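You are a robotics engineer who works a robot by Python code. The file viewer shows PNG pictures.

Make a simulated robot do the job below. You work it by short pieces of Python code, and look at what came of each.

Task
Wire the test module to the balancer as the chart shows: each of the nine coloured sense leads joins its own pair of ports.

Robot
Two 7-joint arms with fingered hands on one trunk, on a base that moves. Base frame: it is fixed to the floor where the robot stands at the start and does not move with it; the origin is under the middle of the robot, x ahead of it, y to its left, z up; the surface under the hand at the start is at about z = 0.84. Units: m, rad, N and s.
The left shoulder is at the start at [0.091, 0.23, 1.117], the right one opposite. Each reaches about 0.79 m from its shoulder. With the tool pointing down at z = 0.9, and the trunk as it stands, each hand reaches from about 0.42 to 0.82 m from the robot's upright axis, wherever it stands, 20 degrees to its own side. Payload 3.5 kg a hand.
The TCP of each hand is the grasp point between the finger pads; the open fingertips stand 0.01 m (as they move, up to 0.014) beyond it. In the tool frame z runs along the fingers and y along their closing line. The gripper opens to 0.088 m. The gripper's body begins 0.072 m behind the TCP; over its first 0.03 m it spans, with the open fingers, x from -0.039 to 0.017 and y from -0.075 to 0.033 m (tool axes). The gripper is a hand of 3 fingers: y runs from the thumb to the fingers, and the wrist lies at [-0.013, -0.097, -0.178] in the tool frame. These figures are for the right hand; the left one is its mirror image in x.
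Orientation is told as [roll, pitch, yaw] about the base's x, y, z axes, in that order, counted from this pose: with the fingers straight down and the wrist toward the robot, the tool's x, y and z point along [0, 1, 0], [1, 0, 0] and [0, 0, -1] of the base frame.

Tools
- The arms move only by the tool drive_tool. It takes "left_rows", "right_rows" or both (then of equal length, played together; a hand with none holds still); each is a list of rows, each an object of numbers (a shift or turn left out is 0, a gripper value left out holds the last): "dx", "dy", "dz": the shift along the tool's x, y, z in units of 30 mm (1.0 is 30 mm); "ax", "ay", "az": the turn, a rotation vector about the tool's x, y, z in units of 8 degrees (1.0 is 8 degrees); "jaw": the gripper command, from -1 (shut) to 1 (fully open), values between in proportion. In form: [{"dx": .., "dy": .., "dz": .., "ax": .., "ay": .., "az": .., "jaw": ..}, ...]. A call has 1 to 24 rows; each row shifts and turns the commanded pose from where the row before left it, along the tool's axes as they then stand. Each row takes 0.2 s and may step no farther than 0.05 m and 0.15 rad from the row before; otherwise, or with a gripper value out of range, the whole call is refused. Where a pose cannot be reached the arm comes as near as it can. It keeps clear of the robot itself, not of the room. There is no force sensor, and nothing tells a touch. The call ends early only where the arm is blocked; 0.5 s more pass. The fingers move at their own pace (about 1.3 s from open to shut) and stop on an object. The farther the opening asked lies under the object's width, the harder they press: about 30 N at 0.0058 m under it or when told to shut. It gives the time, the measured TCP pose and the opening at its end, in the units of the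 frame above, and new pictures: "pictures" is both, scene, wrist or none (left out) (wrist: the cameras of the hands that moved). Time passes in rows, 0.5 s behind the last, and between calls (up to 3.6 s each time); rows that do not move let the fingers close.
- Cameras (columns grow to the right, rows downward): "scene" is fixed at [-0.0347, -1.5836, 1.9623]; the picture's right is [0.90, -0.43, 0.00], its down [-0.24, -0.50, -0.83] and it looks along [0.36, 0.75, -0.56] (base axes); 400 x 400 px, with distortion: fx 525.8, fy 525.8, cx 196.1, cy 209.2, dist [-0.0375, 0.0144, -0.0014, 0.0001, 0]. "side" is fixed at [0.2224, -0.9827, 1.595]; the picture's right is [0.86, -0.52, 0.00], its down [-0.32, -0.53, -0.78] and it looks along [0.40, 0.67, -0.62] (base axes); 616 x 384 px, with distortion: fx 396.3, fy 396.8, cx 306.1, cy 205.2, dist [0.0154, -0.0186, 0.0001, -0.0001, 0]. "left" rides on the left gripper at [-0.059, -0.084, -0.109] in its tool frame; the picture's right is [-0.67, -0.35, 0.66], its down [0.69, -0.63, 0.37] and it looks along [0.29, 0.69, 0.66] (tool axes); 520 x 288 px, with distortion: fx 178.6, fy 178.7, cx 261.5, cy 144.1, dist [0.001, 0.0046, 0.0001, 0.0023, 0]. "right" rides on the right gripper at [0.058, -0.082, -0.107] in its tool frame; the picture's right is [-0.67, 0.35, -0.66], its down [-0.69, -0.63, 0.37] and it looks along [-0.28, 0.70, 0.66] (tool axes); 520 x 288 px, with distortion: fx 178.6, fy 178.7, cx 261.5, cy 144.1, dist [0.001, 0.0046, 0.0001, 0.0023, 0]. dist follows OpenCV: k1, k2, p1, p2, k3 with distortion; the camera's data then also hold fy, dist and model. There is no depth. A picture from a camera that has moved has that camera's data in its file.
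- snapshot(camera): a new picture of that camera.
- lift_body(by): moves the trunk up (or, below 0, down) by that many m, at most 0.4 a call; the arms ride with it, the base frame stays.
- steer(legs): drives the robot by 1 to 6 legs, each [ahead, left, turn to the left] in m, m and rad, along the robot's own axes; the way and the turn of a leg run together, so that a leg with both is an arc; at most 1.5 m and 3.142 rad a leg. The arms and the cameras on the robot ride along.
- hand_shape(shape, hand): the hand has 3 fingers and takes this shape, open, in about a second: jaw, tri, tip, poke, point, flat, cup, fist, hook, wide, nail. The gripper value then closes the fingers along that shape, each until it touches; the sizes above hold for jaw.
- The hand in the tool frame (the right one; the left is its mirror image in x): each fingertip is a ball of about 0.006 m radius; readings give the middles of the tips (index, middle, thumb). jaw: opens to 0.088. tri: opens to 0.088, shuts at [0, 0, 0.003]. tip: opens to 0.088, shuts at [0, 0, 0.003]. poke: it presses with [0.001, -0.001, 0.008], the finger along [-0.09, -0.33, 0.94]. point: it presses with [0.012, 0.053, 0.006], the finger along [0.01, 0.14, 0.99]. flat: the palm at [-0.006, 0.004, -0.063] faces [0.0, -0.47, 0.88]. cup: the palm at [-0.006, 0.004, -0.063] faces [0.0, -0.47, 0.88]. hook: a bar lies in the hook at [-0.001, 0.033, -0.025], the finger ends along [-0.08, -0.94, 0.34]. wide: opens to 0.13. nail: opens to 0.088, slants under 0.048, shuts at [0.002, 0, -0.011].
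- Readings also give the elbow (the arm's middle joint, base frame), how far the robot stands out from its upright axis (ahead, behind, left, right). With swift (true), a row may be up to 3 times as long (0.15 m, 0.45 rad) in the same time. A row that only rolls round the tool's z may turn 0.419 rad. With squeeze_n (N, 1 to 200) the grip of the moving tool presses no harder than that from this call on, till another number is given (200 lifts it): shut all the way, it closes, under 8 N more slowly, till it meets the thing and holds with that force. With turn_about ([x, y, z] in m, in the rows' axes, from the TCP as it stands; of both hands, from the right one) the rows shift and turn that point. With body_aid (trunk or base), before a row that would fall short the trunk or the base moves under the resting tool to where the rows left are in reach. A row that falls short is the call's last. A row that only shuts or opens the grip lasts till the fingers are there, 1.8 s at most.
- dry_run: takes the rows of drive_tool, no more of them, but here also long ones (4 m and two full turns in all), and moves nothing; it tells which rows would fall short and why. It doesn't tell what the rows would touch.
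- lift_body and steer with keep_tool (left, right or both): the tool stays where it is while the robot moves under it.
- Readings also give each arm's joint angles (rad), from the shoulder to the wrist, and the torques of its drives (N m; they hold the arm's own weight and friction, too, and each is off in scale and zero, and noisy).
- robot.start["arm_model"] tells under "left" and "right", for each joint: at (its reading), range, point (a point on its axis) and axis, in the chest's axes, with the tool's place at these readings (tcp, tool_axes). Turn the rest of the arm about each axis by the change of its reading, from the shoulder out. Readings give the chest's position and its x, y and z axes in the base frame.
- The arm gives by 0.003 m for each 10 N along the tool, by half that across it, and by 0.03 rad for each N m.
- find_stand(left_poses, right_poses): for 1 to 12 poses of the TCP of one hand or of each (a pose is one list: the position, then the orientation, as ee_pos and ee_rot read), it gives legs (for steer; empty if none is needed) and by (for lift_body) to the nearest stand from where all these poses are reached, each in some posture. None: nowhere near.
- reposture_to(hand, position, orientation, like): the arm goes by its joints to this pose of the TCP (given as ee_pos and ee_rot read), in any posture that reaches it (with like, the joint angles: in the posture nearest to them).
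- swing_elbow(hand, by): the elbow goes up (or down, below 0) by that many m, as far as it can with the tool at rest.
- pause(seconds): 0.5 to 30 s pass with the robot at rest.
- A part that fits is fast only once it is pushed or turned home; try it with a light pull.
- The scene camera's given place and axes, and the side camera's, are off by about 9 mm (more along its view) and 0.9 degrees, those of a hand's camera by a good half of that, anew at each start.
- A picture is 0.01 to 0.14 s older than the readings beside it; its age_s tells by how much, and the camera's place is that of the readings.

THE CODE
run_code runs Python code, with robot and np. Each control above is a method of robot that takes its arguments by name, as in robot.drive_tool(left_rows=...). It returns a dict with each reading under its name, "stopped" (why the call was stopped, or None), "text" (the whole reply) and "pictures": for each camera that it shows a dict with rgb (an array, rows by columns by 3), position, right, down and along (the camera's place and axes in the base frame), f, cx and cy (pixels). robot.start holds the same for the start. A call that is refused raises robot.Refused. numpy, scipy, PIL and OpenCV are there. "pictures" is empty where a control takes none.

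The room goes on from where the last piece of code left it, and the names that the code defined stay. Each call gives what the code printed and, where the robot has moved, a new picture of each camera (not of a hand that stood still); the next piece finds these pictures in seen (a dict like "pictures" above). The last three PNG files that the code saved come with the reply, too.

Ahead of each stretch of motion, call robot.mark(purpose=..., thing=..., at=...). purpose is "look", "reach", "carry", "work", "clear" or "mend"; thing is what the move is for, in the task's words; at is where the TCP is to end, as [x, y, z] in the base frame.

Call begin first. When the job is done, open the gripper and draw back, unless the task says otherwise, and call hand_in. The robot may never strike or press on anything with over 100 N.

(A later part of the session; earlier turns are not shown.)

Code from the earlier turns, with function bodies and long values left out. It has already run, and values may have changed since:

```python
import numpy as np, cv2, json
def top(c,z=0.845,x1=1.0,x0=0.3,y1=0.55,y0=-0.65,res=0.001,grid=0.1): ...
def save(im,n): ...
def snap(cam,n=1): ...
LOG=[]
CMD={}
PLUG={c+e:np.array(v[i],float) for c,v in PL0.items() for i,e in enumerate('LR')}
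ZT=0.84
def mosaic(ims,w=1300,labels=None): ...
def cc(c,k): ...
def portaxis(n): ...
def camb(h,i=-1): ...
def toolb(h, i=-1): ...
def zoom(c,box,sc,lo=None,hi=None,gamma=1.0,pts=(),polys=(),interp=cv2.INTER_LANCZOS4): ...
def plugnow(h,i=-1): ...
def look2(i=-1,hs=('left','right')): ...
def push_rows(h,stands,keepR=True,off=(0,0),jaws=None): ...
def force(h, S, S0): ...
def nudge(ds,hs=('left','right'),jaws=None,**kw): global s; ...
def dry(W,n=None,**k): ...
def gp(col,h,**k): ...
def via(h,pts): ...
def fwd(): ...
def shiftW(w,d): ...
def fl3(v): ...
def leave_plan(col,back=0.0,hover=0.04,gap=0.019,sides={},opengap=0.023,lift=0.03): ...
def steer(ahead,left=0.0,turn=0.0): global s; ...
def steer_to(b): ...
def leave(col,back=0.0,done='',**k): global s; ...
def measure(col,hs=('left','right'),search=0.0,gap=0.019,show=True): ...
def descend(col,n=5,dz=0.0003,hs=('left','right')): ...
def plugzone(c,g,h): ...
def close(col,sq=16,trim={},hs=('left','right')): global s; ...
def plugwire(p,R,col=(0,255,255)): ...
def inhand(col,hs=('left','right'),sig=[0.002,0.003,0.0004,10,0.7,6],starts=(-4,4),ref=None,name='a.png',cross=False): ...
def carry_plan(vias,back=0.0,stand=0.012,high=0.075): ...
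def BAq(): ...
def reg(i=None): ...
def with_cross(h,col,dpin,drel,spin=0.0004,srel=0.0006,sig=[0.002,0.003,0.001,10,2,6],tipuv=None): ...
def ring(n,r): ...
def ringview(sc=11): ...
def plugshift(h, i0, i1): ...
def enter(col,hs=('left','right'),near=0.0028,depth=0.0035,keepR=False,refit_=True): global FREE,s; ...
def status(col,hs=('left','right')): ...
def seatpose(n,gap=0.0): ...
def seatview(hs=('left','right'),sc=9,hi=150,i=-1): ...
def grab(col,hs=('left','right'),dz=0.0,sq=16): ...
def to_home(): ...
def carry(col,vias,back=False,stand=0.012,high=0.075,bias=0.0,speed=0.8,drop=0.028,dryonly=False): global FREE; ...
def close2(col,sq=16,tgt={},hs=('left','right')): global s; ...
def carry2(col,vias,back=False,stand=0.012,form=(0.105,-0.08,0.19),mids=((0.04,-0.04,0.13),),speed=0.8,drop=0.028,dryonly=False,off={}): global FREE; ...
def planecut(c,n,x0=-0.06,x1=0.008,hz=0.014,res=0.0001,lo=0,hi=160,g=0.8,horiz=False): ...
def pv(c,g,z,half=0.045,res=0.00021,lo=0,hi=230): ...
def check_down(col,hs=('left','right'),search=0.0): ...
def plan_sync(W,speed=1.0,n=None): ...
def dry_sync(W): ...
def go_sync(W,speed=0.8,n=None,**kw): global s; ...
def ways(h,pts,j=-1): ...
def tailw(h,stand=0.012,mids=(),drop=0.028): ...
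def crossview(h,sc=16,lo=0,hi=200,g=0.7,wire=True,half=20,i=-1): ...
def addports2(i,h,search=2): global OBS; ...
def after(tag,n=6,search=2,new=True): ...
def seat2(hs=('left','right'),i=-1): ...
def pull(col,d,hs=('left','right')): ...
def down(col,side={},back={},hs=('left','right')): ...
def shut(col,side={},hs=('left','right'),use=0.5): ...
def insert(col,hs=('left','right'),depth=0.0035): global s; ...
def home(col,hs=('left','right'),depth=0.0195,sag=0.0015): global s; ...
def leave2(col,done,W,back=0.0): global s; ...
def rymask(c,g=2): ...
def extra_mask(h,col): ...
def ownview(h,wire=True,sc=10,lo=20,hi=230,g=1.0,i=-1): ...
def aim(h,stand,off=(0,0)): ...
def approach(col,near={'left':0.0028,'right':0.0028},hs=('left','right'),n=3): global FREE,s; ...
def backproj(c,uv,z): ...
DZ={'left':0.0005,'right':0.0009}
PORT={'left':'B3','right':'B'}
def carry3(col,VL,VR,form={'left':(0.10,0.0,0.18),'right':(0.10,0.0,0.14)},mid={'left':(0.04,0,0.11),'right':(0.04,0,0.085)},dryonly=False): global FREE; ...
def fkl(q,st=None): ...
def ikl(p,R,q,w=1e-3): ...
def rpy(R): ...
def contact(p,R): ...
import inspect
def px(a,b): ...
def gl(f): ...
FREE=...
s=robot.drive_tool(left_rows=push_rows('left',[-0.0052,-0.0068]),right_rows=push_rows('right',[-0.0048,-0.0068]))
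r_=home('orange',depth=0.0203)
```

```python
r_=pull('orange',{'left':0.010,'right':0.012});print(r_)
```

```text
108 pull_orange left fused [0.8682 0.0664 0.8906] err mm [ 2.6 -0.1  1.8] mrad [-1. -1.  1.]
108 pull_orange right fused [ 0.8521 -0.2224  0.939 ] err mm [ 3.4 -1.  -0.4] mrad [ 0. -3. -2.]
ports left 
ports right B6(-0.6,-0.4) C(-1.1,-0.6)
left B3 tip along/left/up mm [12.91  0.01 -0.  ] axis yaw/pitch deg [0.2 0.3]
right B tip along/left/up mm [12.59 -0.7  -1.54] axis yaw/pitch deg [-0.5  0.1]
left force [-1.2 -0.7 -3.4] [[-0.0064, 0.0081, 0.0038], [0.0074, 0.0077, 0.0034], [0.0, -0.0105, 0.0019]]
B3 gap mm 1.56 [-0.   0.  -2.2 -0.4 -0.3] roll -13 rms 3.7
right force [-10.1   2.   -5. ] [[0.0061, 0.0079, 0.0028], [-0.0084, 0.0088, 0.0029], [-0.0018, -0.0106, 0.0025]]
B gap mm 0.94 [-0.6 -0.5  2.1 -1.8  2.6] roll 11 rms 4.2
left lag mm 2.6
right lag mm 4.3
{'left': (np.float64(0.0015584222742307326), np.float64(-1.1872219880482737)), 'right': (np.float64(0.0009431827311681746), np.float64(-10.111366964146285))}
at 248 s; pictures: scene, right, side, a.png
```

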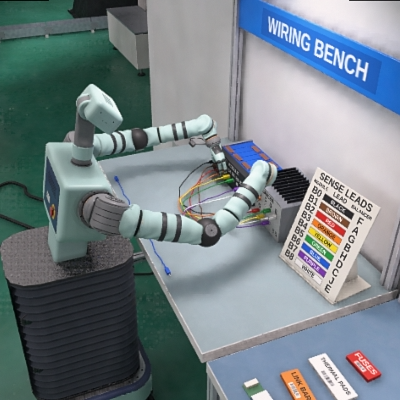

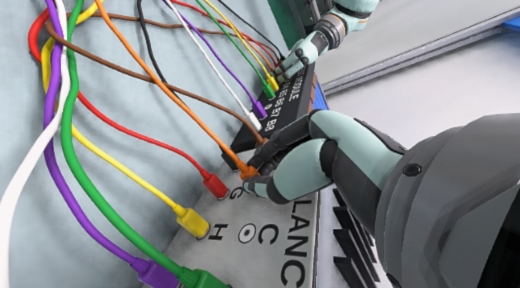

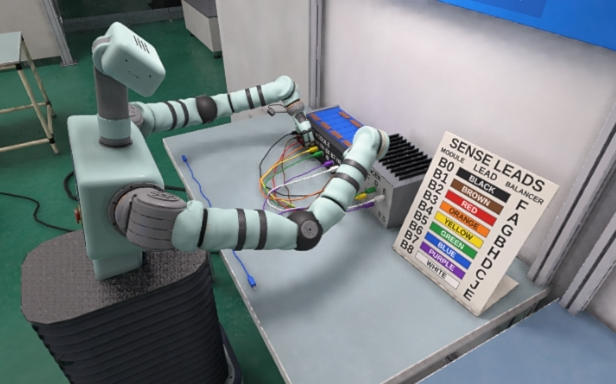

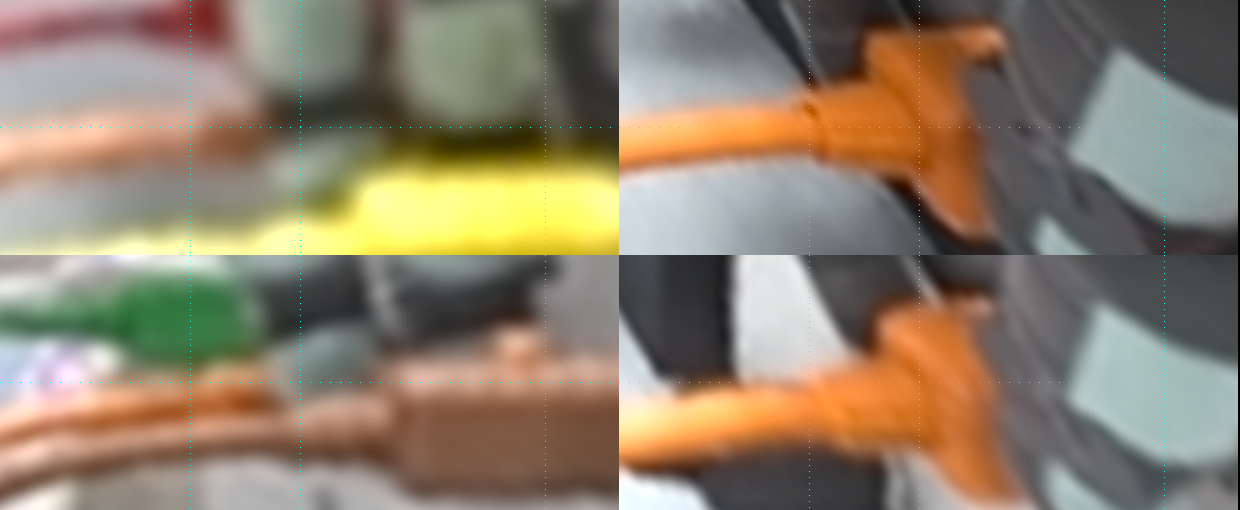

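```python
last=None
for i_,L_ in enumerate(LOG):
    t_=L_['tag']
    if t_.startswith('near_'): last=L_['s']
    if t_.startswith(('home','pull')) and last is not None and i_>30:
        print(i_,t_,'L',force('left',L_['s'],last).round(1),np.round(L_['tool']['left'][0],4),L_['s']['left_fingertips'][2],'R',force('right',L_['s'],last).round(1))
def refcut(i_,n_): return planecut(camb('left',i_),n_,res=0.00011,hi=200)
rows_=[]
for i_,L_ in enumerate(LOG):
    t_=L_['tag']
    if t_ in('home_green','pull_green','home_white','pull_white','home_orange','pull_orange'):
        rows_.append(refcut(i_,{'green':'B5','white':'B8','orange':'B3'}[t_.split('_')[1]]));print(t_)
save(mosaic(rows_,w=1240),'a.png')
```

```text
31 pull_black L [-2.  -1.  -1.6] [0.8768 0.1718 0.8924] [-0.0012, -0.0118, 0.0015] R [-2.3  5.5 -5.8]
39 home_yellow L [ 8.4 -0.2 -2.5] [0.8696 0.0318 0.8935] [0.0001, -0.0099, 0.0024] R [12.2 -1.6 -1.3]
40 pull_yellow L [-0.2 -0.7 -3.1] [0.8676 0.033  0.8927] [-0.0002, -0.0103, 0.0022] R [-0.4  0.5 -4.7]
50 home_purple L [14.7  0.6  0.4] [ 0.8595 -0.0728  0.8954] [-0.0016, -0.0101, 0.0021] R [18.1 -2.2  0.8]
51 home2_purple L [14.6  0.5  0.5] [ 0.8641 -0.0725  0.8944] [-0.0016, -0.0101, 0.0021] R [19.4 -0.9  0.8]
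52 pull_purple L [ 2.6  0.2 -2.3] [ 0.8608 -0.0714  0.8934] [-0.0005, -0.0102, 0.0019] R [ 0.8  0.7 -3.3]
53 pull_purple L [-4.2  0.1 -2.3] [ 0.8599 -0.0709  0.8924] [0.0003, -0.01, 0.0019] R [-5.8 -0.  -2.5]
63 home_green L [11.5  0.6 -1.9] [ 0.8663 -0.0021  0.8939] [-0.0018, -0.0094, 0.0024] R [12.1 -1.6 -1. ]
64 pull_green L [-6.  -2.1 -5.8] [ 0.8639 -0.0017  0.8924] [0.0014, -0.0091, 0.0019] R [-2.3  2.2 -4.7]
72 home_white L [ 9.7 -0.6 -2.5] [ 0.8612 -0.1077  0.8928] [-0.0013, -0.0102, 0.0016] R [19.3 -2.7  0.2]
73 home2_white L [11.9  0.9 -1.6] [ 0.8621 -0.1079  0.8934] [-0.0013, -0.0102, 0.0016] R [24.1 -3.7  0.2]
74 pull_white L [-5.6 -0.4 -6.7] [ 0.8592 -0.1065  0.8908] [0.0009, -0.0102, 0.0013] R [ 1.8  0.3 -5. ]
75 pull_white L [-7.3 -0.6 -6.5] [ 0.8595 -0.1063  0.8909] [0.0009, -0.0102, 0.0013] R [-11.    1.4  -4.5]
82 home_brown L [ 1.1 -0.8 -1.3] [0.8593 0.1365 0.8994] [-0.0005, 0.001, 0.0012] R [15.4 -0.4 -1. ]
83 pull_brown L [ 0.8 -0.  -0. ] [0.8639 0.1365 0.8959] [-0.0005, 0.001, 0.0012] R [-6.9  2.  -4.5]
92 home_brown L [13.6 -0.7 -3.8] [0.8753 0.1379 0.8944] [-0.0018, -0.0099, 0.0037] R [ 1.   0.5 -0.1]
93 pull_brown L [-4.4 -2.9 -3. ] [0.872  0.1373 0.8928] [-0.0001, -0.0104, 0.0035] R [ 0.1  0.2 -0.4]
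107 home_orange L [14.5 -1.  -1.1] [0.8704 0.0665 0.8916] [-0.0022, -0.0103, 0.0016] R [12.7  0.9 -1.4]
108 pull_orange L [-1.2 -0.7 -3.4] [0.8682 0.0664 0.8906] [0.0, -0.0105, 0.0019] R [-10.1   2.   -5. ]
home_green
pull_green
home_white
pull_white
pull_white
home_orange
pull_orange
at 248 s; pictures: a.png
```

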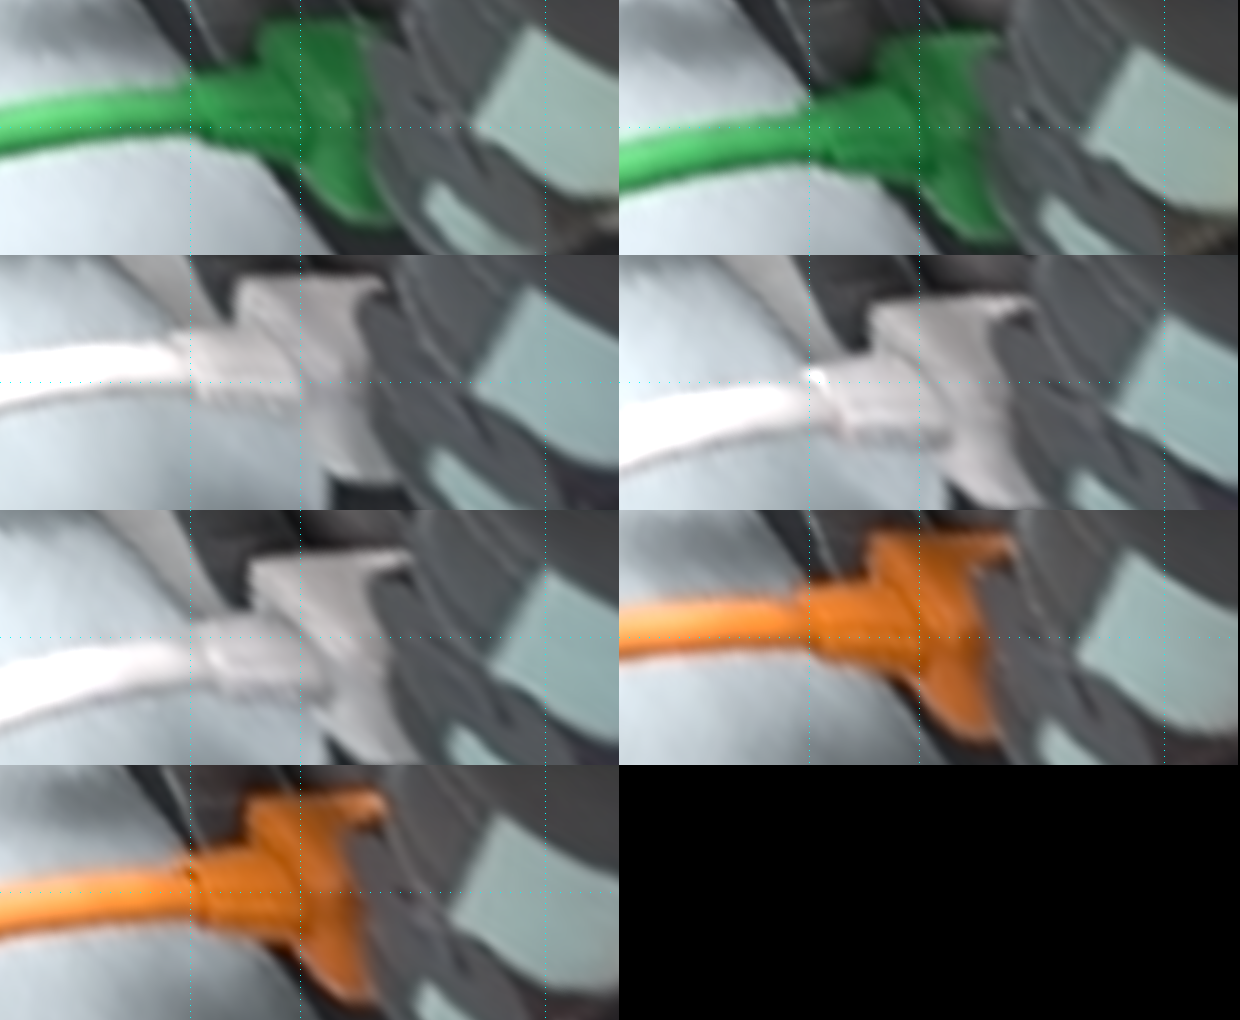

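```python
nudge({'left':[-0.0028],'right':[0.002]});after('pull2_orange');r_=status('orange')
for h in PORT: print(h,'lag mm %.1f'%((toolb(h)[0]-CMD[h][0])@portaxis(PORT[h])*1000))
save(seat2(),'a.png')
```

```text
109 pull2_orange left fused [0.8679 0.0677 0.8908] err mm [5. 1. 2.] mrad [-2. -3.  3.]
109 pull2_orange right fused [ 0.8534 -0.2224  0.9394] err mm [ 2.8 -0.7 -0. ] mrad [ 0. -4.  4.]
ports left 
ports right B6(-0.1,-0.3) C(-0.3,-0.3)
left B3 tip along/left/up mm [12.48  1.34  0.27] axis yaw/pitch deg [0.3 0.3]
right B tip along/left/up mm [13.49 -0.37 -1.61] axis yaw/pitch deg [-0.2  0.2]
left force [-8.6 -2.8 -2.7] [[-0.0047, 0.0069, 0.0036], [0.0074, 0.0077, 0.0034], [0.0013, -0.0107, 0.0024]]
B3 gap mm 0.14 [ 0.2 -0.1 -2.8 -1.2 -1.9] roll -16 rms 3.5
right force [-4.3  2.2 -4.1] [[0.0061, 0.0079, 0.0028], [-0.0084, 0.0088, 0.0029], [0.0003, -0.011, 0.0018]]
B gap mm 0.76 [-0.7 -0.5  0.1 -1.9  2.5] roll 11 rms 4.0
left lag mm 5.0
right lag mm 3.2
at 249 s; pictures: scene, side, a.png
```

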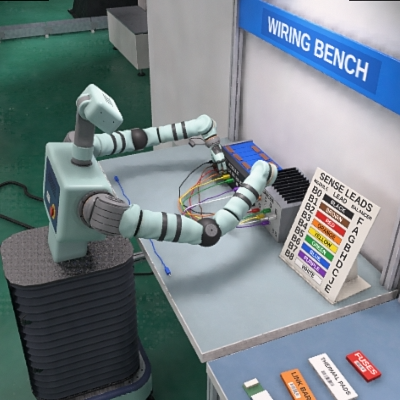

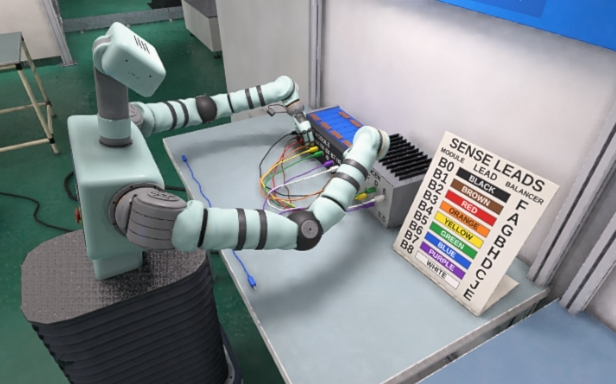

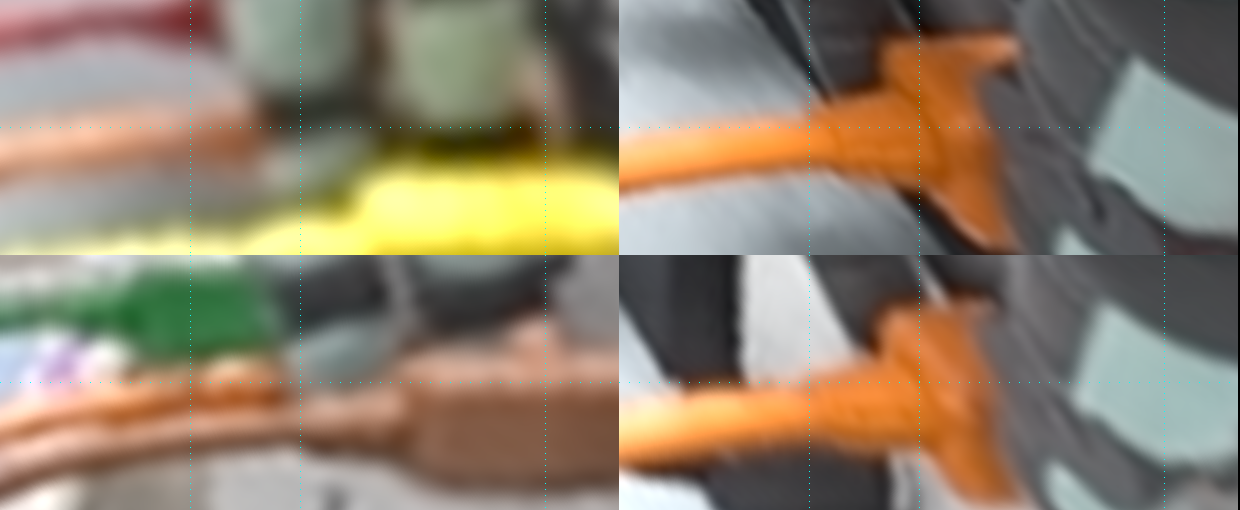

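```python
for i_,L_ in enumerate(LOG):
    t_=L_['tag'];S_=L_['s']
    if t_.startswith(('hover','down','fwd','pre_')) and i_>20 and 'left' in L_['tool'] and 'right' in L_['tool']:
        ch=np.array(S_['chest position']);print(i_,t_,'L rel',(L_['tool']['left'][0]-ch).round(3),np.round(S_['left_joint angles'],2),'R rel',(L_['tool']['right'][0]-ch).round(3),np.round(S_['right_joint angles'],2))
print(s['text'])
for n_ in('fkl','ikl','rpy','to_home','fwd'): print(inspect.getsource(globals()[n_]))
print(robot.start['arm_model']['left'])
```

```text
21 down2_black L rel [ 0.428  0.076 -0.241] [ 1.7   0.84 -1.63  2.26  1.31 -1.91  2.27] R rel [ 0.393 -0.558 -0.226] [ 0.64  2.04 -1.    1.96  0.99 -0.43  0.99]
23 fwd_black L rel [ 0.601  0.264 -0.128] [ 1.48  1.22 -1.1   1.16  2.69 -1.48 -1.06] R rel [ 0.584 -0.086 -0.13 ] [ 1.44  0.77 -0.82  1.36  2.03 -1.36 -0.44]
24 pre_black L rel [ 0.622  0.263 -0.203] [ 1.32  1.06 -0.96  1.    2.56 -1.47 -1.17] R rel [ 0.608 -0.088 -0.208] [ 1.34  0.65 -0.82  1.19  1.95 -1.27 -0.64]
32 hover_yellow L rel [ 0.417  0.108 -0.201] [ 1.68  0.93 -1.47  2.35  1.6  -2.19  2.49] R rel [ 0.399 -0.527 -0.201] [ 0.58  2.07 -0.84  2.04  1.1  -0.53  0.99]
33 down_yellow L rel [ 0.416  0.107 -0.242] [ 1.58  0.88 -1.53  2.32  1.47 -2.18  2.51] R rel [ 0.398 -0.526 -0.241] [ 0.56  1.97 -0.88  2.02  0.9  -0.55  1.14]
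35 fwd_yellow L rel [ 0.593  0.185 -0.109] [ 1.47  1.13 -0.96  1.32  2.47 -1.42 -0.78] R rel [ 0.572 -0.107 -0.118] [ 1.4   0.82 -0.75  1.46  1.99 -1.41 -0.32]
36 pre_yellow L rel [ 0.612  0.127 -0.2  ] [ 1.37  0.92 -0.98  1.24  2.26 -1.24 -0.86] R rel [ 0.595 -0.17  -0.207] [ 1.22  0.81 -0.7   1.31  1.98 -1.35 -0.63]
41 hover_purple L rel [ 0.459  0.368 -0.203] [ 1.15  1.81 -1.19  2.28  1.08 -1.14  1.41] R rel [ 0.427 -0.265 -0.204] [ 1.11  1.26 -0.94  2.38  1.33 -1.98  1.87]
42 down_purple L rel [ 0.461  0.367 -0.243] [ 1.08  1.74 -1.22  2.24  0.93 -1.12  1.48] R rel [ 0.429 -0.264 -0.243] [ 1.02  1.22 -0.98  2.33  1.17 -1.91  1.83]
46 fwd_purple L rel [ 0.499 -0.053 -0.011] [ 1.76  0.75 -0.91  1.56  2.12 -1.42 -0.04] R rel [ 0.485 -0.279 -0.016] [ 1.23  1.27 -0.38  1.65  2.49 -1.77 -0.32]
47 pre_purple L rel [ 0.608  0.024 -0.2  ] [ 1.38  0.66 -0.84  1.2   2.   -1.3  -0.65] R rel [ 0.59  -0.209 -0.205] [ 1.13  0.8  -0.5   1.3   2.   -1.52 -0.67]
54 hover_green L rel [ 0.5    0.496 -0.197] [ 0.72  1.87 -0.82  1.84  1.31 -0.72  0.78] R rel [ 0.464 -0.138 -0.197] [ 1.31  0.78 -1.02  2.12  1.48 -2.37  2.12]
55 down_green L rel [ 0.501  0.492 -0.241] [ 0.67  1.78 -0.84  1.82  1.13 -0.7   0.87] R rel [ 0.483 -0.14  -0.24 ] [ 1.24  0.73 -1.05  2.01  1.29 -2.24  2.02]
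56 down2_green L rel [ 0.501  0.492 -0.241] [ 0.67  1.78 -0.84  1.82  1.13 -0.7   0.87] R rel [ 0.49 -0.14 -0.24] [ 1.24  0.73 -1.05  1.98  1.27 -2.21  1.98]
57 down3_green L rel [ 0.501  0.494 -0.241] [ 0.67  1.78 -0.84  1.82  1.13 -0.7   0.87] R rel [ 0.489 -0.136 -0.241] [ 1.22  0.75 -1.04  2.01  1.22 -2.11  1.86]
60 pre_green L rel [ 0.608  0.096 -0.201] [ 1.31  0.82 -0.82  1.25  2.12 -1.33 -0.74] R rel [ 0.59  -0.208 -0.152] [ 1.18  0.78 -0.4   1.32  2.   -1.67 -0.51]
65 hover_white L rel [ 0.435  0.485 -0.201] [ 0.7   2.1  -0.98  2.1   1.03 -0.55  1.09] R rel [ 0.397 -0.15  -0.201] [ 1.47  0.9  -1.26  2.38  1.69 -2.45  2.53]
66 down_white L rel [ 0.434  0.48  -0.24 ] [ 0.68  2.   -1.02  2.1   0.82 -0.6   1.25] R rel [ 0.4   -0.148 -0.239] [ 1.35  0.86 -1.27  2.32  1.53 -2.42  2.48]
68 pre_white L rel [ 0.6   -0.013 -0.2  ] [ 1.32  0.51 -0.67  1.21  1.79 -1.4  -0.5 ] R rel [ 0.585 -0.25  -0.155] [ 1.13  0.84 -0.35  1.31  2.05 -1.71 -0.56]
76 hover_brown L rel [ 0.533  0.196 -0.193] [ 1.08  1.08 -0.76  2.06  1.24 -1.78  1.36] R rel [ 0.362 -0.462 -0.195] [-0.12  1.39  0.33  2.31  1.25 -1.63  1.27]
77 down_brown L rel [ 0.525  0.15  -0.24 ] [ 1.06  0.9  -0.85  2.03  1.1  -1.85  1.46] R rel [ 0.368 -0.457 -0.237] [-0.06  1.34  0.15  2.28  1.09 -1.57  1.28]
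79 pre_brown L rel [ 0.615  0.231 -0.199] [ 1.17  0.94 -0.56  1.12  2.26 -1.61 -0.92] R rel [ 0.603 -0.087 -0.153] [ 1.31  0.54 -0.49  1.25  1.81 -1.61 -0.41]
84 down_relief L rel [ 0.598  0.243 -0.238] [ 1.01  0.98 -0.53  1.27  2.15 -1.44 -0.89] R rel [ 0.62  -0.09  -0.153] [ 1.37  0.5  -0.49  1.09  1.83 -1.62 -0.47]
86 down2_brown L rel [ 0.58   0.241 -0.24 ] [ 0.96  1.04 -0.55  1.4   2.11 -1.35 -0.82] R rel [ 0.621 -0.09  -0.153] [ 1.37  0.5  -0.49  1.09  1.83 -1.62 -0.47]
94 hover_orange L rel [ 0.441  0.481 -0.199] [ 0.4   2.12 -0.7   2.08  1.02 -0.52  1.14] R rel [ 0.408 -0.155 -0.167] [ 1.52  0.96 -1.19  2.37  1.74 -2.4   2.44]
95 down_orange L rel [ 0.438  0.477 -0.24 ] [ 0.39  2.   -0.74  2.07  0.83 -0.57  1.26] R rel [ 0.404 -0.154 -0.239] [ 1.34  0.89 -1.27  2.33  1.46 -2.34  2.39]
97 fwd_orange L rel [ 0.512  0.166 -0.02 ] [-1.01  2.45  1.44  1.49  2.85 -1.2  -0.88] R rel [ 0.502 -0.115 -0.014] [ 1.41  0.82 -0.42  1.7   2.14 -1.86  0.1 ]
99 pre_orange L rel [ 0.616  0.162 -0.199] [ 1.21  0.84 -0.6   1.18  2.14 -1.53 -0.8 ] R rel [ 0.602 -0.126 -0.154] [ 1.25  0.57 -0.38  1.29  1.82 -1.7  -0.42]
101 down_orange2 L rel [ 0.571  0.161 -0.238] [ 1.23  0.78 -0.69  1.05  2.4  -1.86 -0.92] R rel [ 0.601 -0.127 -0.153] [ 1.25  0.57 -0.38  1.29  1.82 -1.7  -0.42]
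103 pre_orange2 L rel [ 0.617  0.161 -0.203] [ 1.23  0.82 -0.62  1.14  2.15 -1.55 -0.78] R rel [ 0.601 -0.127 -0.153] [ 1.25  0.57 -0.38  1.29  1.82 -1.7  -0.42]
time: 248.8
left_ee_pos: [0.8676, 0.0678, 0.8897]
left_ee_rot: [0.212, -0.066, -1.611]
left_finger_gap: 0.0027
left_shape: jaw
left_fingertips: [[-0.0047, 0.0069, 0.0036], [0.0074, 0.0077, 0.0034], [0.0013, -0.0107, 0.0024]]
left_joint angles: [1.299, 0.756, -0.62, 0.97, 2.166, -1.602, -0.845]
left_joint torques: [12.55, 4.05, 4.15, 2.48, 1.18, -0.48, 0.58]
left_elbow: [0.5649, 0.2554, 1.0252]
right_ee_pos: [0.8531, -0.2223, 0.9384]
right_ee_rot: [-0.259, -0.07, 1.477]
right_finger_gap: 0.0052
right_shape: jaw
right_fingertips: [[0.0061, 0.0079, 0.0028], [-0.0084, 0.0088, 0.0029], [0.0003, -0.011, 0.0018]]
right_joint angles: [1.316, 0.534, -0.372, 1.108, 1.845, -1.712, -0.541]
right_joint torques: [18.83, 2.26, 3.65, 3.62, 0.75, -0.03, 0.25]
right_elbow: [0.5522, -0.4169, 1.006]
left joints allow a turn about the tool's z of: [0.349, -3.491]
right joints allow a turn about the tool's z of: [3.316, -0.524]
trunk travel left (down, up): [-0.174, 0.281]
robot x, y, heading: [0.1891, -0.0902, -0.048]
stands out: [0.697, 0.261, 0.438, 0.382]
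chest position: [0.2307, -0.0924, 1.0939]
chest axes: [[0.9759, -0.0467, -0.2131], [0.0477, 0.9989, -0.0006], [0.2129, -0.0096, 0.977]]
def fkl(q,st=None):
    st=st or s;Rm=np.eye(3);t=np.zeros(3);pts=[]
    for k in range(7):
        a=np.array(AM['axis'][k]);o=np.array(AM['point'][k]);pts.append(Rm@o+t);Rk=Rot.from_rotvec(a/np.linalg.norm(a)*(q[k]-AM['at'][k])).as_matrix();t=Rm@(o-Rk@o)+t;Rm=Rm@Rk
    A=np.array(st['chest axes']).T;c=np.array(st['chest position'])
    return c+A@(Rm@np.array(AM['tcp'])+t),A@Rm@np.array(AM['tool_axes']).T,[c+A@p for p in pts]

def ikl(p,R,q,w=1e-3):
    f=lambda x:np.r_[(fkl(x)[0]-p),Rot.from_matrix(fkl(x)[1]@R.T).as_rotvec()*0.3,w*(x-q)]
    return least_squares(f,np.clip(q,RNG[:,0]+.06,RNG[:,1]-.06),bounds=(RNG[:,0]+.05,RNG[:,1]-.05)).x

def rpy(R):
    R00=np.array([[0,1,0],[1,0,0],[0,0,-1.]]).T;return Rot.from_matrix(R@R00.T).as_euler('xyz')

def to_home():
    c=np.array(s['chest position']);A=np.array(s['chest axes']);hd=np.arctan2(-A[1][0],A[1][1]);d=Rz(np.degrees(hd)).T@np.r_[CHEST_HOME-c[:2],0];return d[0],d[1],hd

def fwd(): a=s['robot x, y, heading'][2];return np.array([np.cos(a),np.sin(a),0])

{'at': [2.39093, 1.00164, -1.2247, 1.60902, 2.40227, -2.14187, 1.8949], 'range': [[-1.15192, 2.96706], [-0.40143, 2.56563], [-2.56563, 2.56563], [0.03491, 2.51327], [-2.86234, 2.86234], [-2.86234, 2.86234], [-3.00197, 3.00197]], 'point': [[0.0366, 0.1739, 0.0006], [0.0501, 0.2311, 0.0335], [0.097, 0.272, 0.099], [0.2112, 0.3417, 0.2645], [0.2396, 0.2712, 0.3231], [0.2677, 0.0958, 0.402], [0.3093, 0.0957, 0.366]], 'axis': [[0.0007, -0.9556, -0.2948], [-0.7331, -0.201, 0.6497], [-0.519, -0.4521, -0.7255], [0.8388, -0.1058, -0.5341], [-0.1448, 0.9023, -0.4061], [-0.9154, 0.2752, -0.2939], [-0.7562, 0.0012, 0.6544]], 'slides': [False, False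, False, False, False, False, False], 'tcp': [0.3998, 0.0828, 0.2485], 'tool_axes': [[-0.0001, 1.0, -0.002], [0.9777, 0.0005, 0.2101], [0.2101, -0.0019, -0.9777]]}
at 249 s; pictures: none, as the robot has not moved
```

```python
c=cc(snap('side',6),'side')
im=top(c,z=0.846,x1=0.95,x0=0.35,y1=0.45,y0=-0.55,res=0.0008)
for k_ in('blueL','blueR'):
    g_=PLUG[k_];cv2.circle(im,(int((0.45-g_[1])/0.0008),int((0.95-g_[0])/0.0008)),14,(255,0,0),1)
save(im,'a.png')
save(zoom(c,(150,100,420,320),5),'b.png')
```

```text
at 249 s; pictures: a.png, b.png
```

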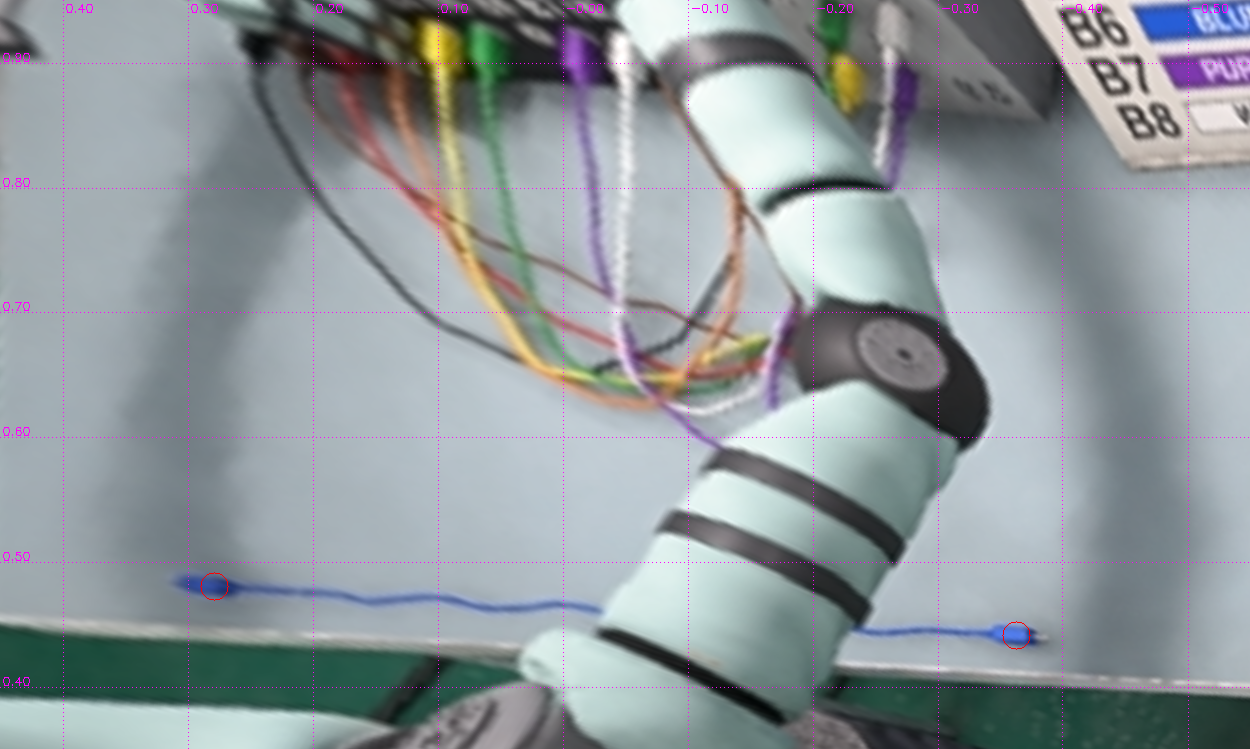

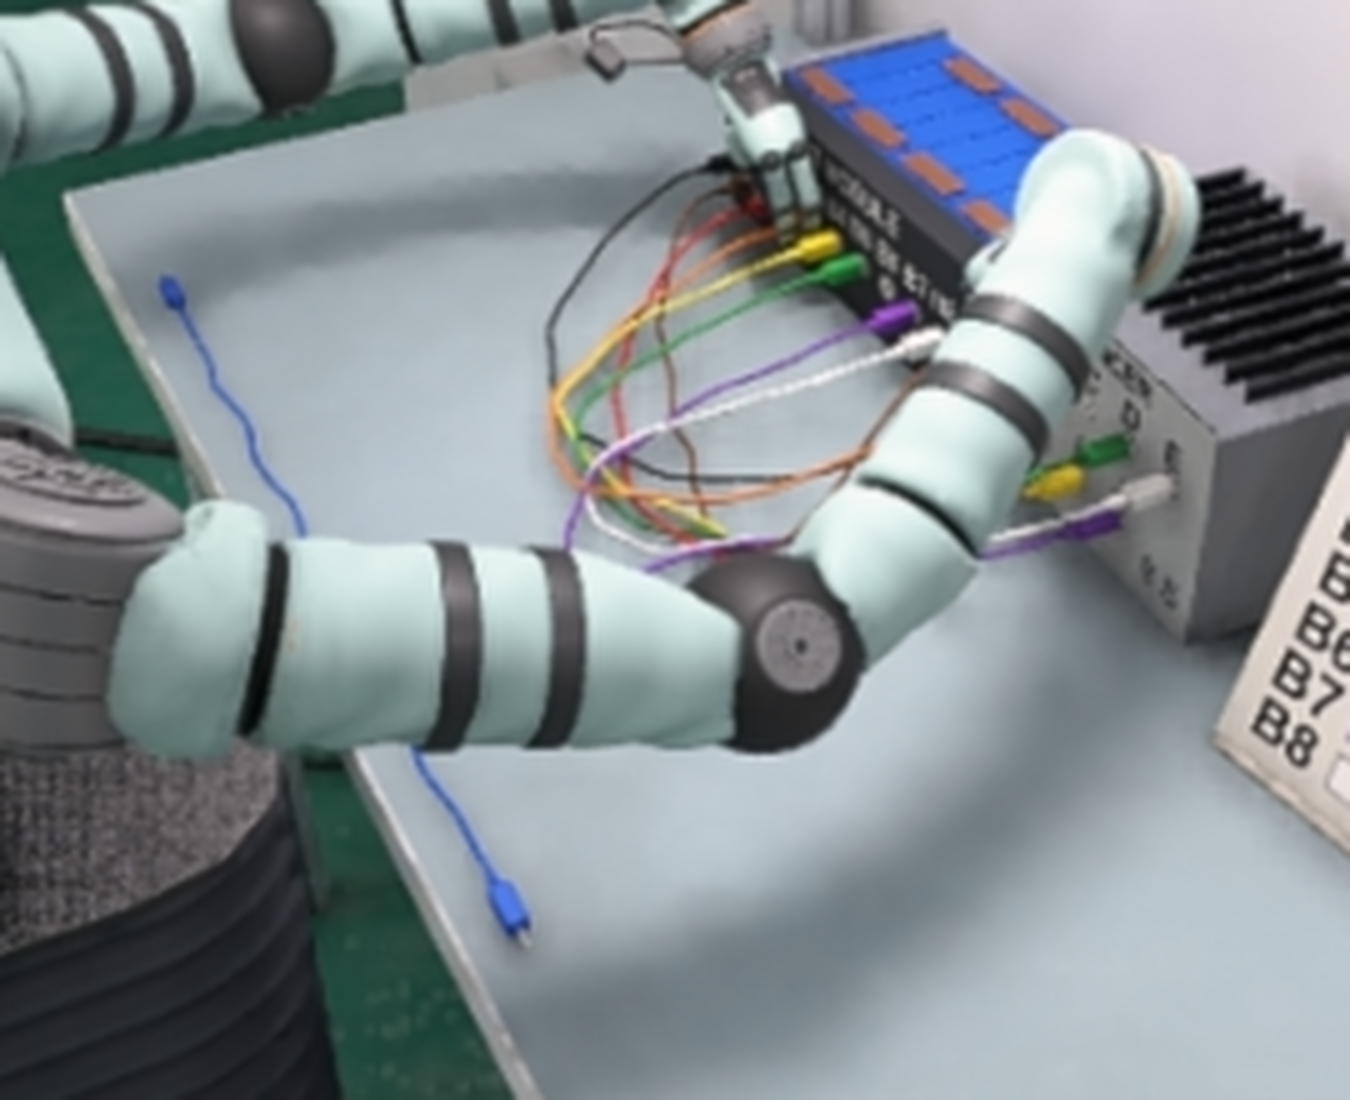

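```python
BK=0.21
W=leave_plan('blue',back=BK,hover=0.04,lift=0.032)
p,R,j=W['right'][3];W['right'][3]=(p+[0,0,0.025],R,j)
p,R,j=W['right'][2];W['right'][2]=(p+[0,0,0.005],R,j)
p,R,j=W['left'][2];W['left'][2]=(p+[0,0,0.005],R,j)
for h in W: print(h,[w_[0].round(3).tolist() for w_ in W[h]])
rows,ps=plan_sync(W,n=24);print(robot.dry_run(**rows)['text'])
```

```text
left [[0.868, 0.068, 0.891], [0.856, 0.068, 0.923], [0.773, 0.166, 0.948], [0.69, 0.264, 0.892]]
right [[0.854, -0.222, 0.939], [0.842, -0.221, 0.971], [0.747, -0.295, 0.996], [0.651, -0.368, 0.917]]
every row is in reach
left fingertips at the last pose, as now bent (base frame): [[0.694, 0.259, 0.886], [0.695, 0.271, 0.891], [0.676, 0.265, 0.888]]
right fingertips at the last pose, as now bent (base frame): [[0.658, -0.363, 0.912], [0.658, -0.377, 0.916], [0.638, -0.368, 0.913]]
at 249 s; pictures: scene, side
```

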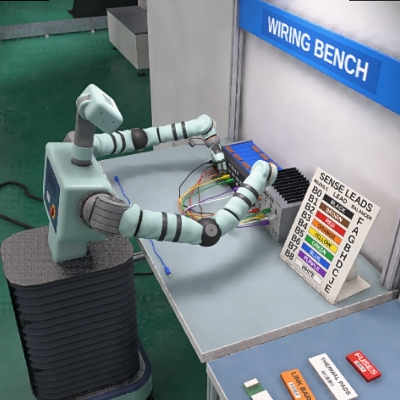

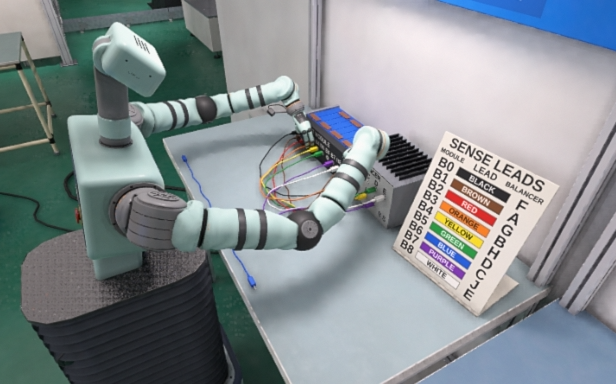

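```python
leave2('blue','orange',W,back=BK)
print(s['left_joint angles'],s['right_joint angles'],s['chest position'])
measure('blue',search=0.004)
```

```text
every row is in reach
separation [0.295 0.294 0.294 0.294 0.3   0.317 0.336 0.355 0.374 0.393 0.412 0.43  0.449 0.468 0.488 0.507 0.526 0.545 0.563 0.582 0.599 0.612 0.622 0.629 0.633]
rows 17 stopped None
base [-0.0168 -0.0799 -0.051 ] stopped None
110 hover_blue left fused [0.481  0.2724 0.8902] err mm [-4.3 -0.1 -2. ] mrad [ 3. -2. -3.]
110 hover_blue right fused [ 0.4415 -0.3579  0.9167] err mm [-3.2  1.2 -0.5] mrad [1. 4. 3.]
[0.693, 1.702, -0.635, 2.267, 1.154, -1.286, 1.363] [0.969, 1.216, -0.654, 2.386, 1.471, -2.161, 1.833] [0.0197, -0.0831, 1.0924]
blueL [ 0.4818  0.2788 85.716 ] was [ 0.4806  0.2787 86.2514] rms 4.8
blueR [  0.4415  -0.3621 -92.573 ] was [  0.4413  -0.3629 -93.0606] rms 4.7
at 258 s; pictures: scene, right, left, side, a.png
```

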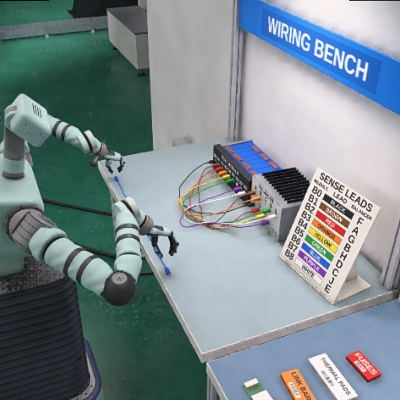

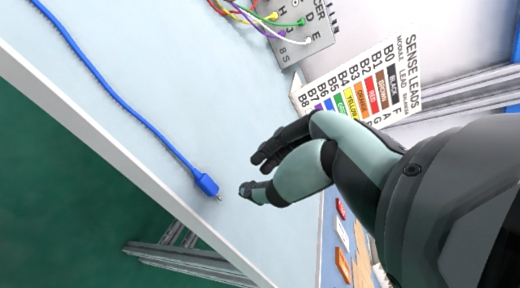

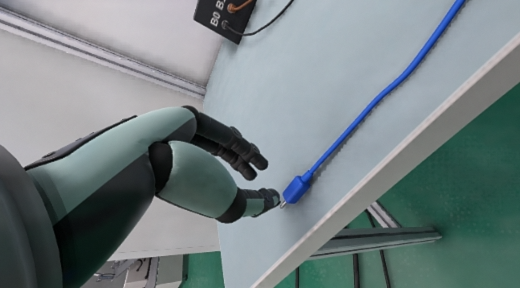

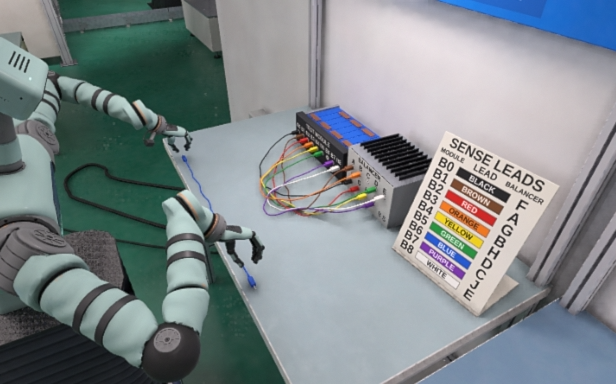

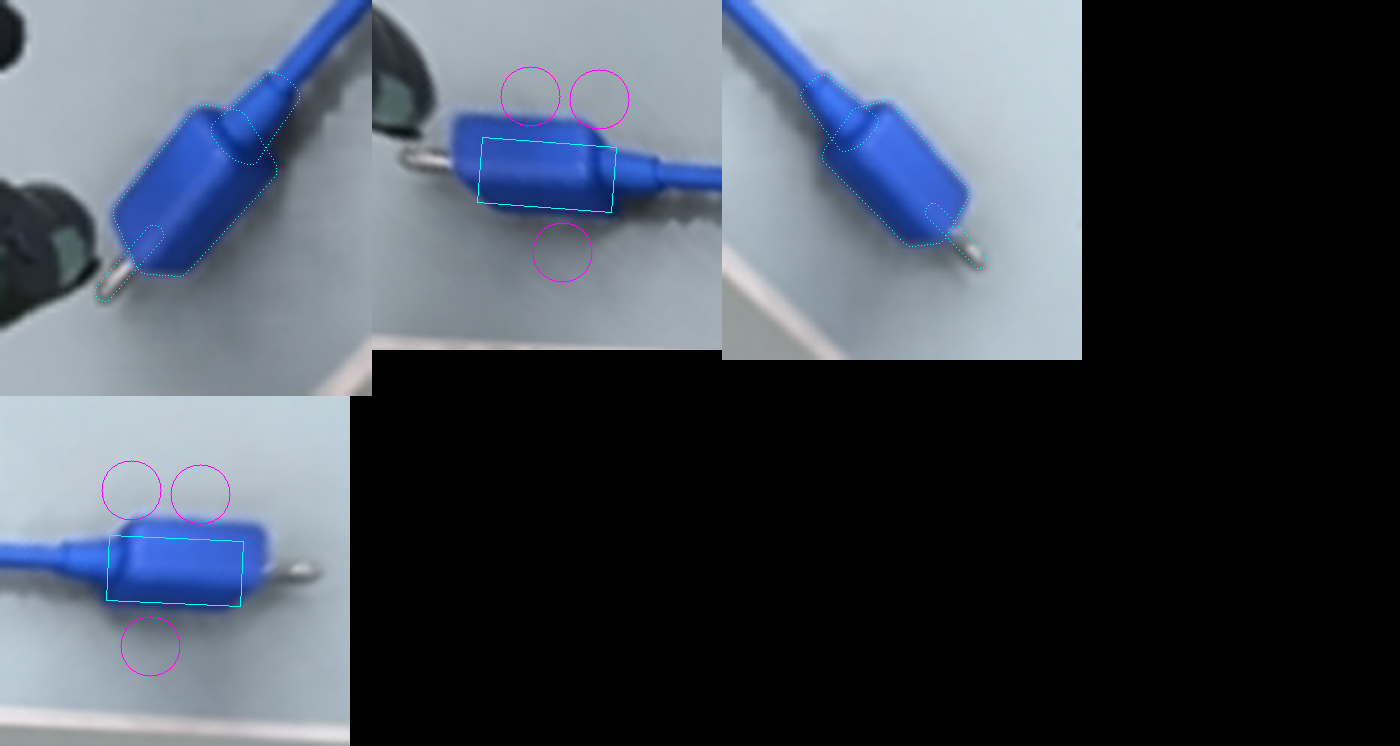

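```python
DZ['left']=0.0002
print([(h,(gp('blue',h,dz=DZ[h])[0][2]-ZT)*1000) for h in('left','right')])
down('blue');print(s['left_joint angles'],s['right_joint angles'])
```

```text
[('left', np.float64(9.837947911994771)), ('right', np.float64(10.628169014649247))]
111 down_blue left fused [0.4813 0.2729 0.8517] err mm [-0.2 -0.9 -0.7] mrad [ 2. -1.  3.]
111 down_blue right fused [ 0.442  -0.3578  0.8519] err mm [ 0.3 -0.6 -1.3] mrad [2. 2. 0.]
left tips above bench [-1.5  3.9 -1.2] [[-0.0052, 0.015, 0.0046], [0.0085, 0.0149, 0.0026], [0.0, -0.0155, 0.0034]] plug [ 0.4814  0.2775 82.538 ] rms 4.1 TCP in plug frame mm [-4.5 -0.5  9.2]
right tips above bench [ 0.1  4.  -0.4] [[0.0049, 0.0162, 0.0032], [-0.0089, 0.0154, 0.0028], [-0.0003, -0.0161, 0.0029]] plug [  0.4414  -0.3618 -90.5927] rms 3.4 TCP in plug frame mm [-4.   0.6  9.4]
[0.63, 1.625, -0.674, 2.238, 1.016, -1.265, 1.389] [0.813, 1.145, -0.721, 2.347, 1.178, -2.025, 1.747]
at 259 s; pictures: scene, right, left, side, a.png
```

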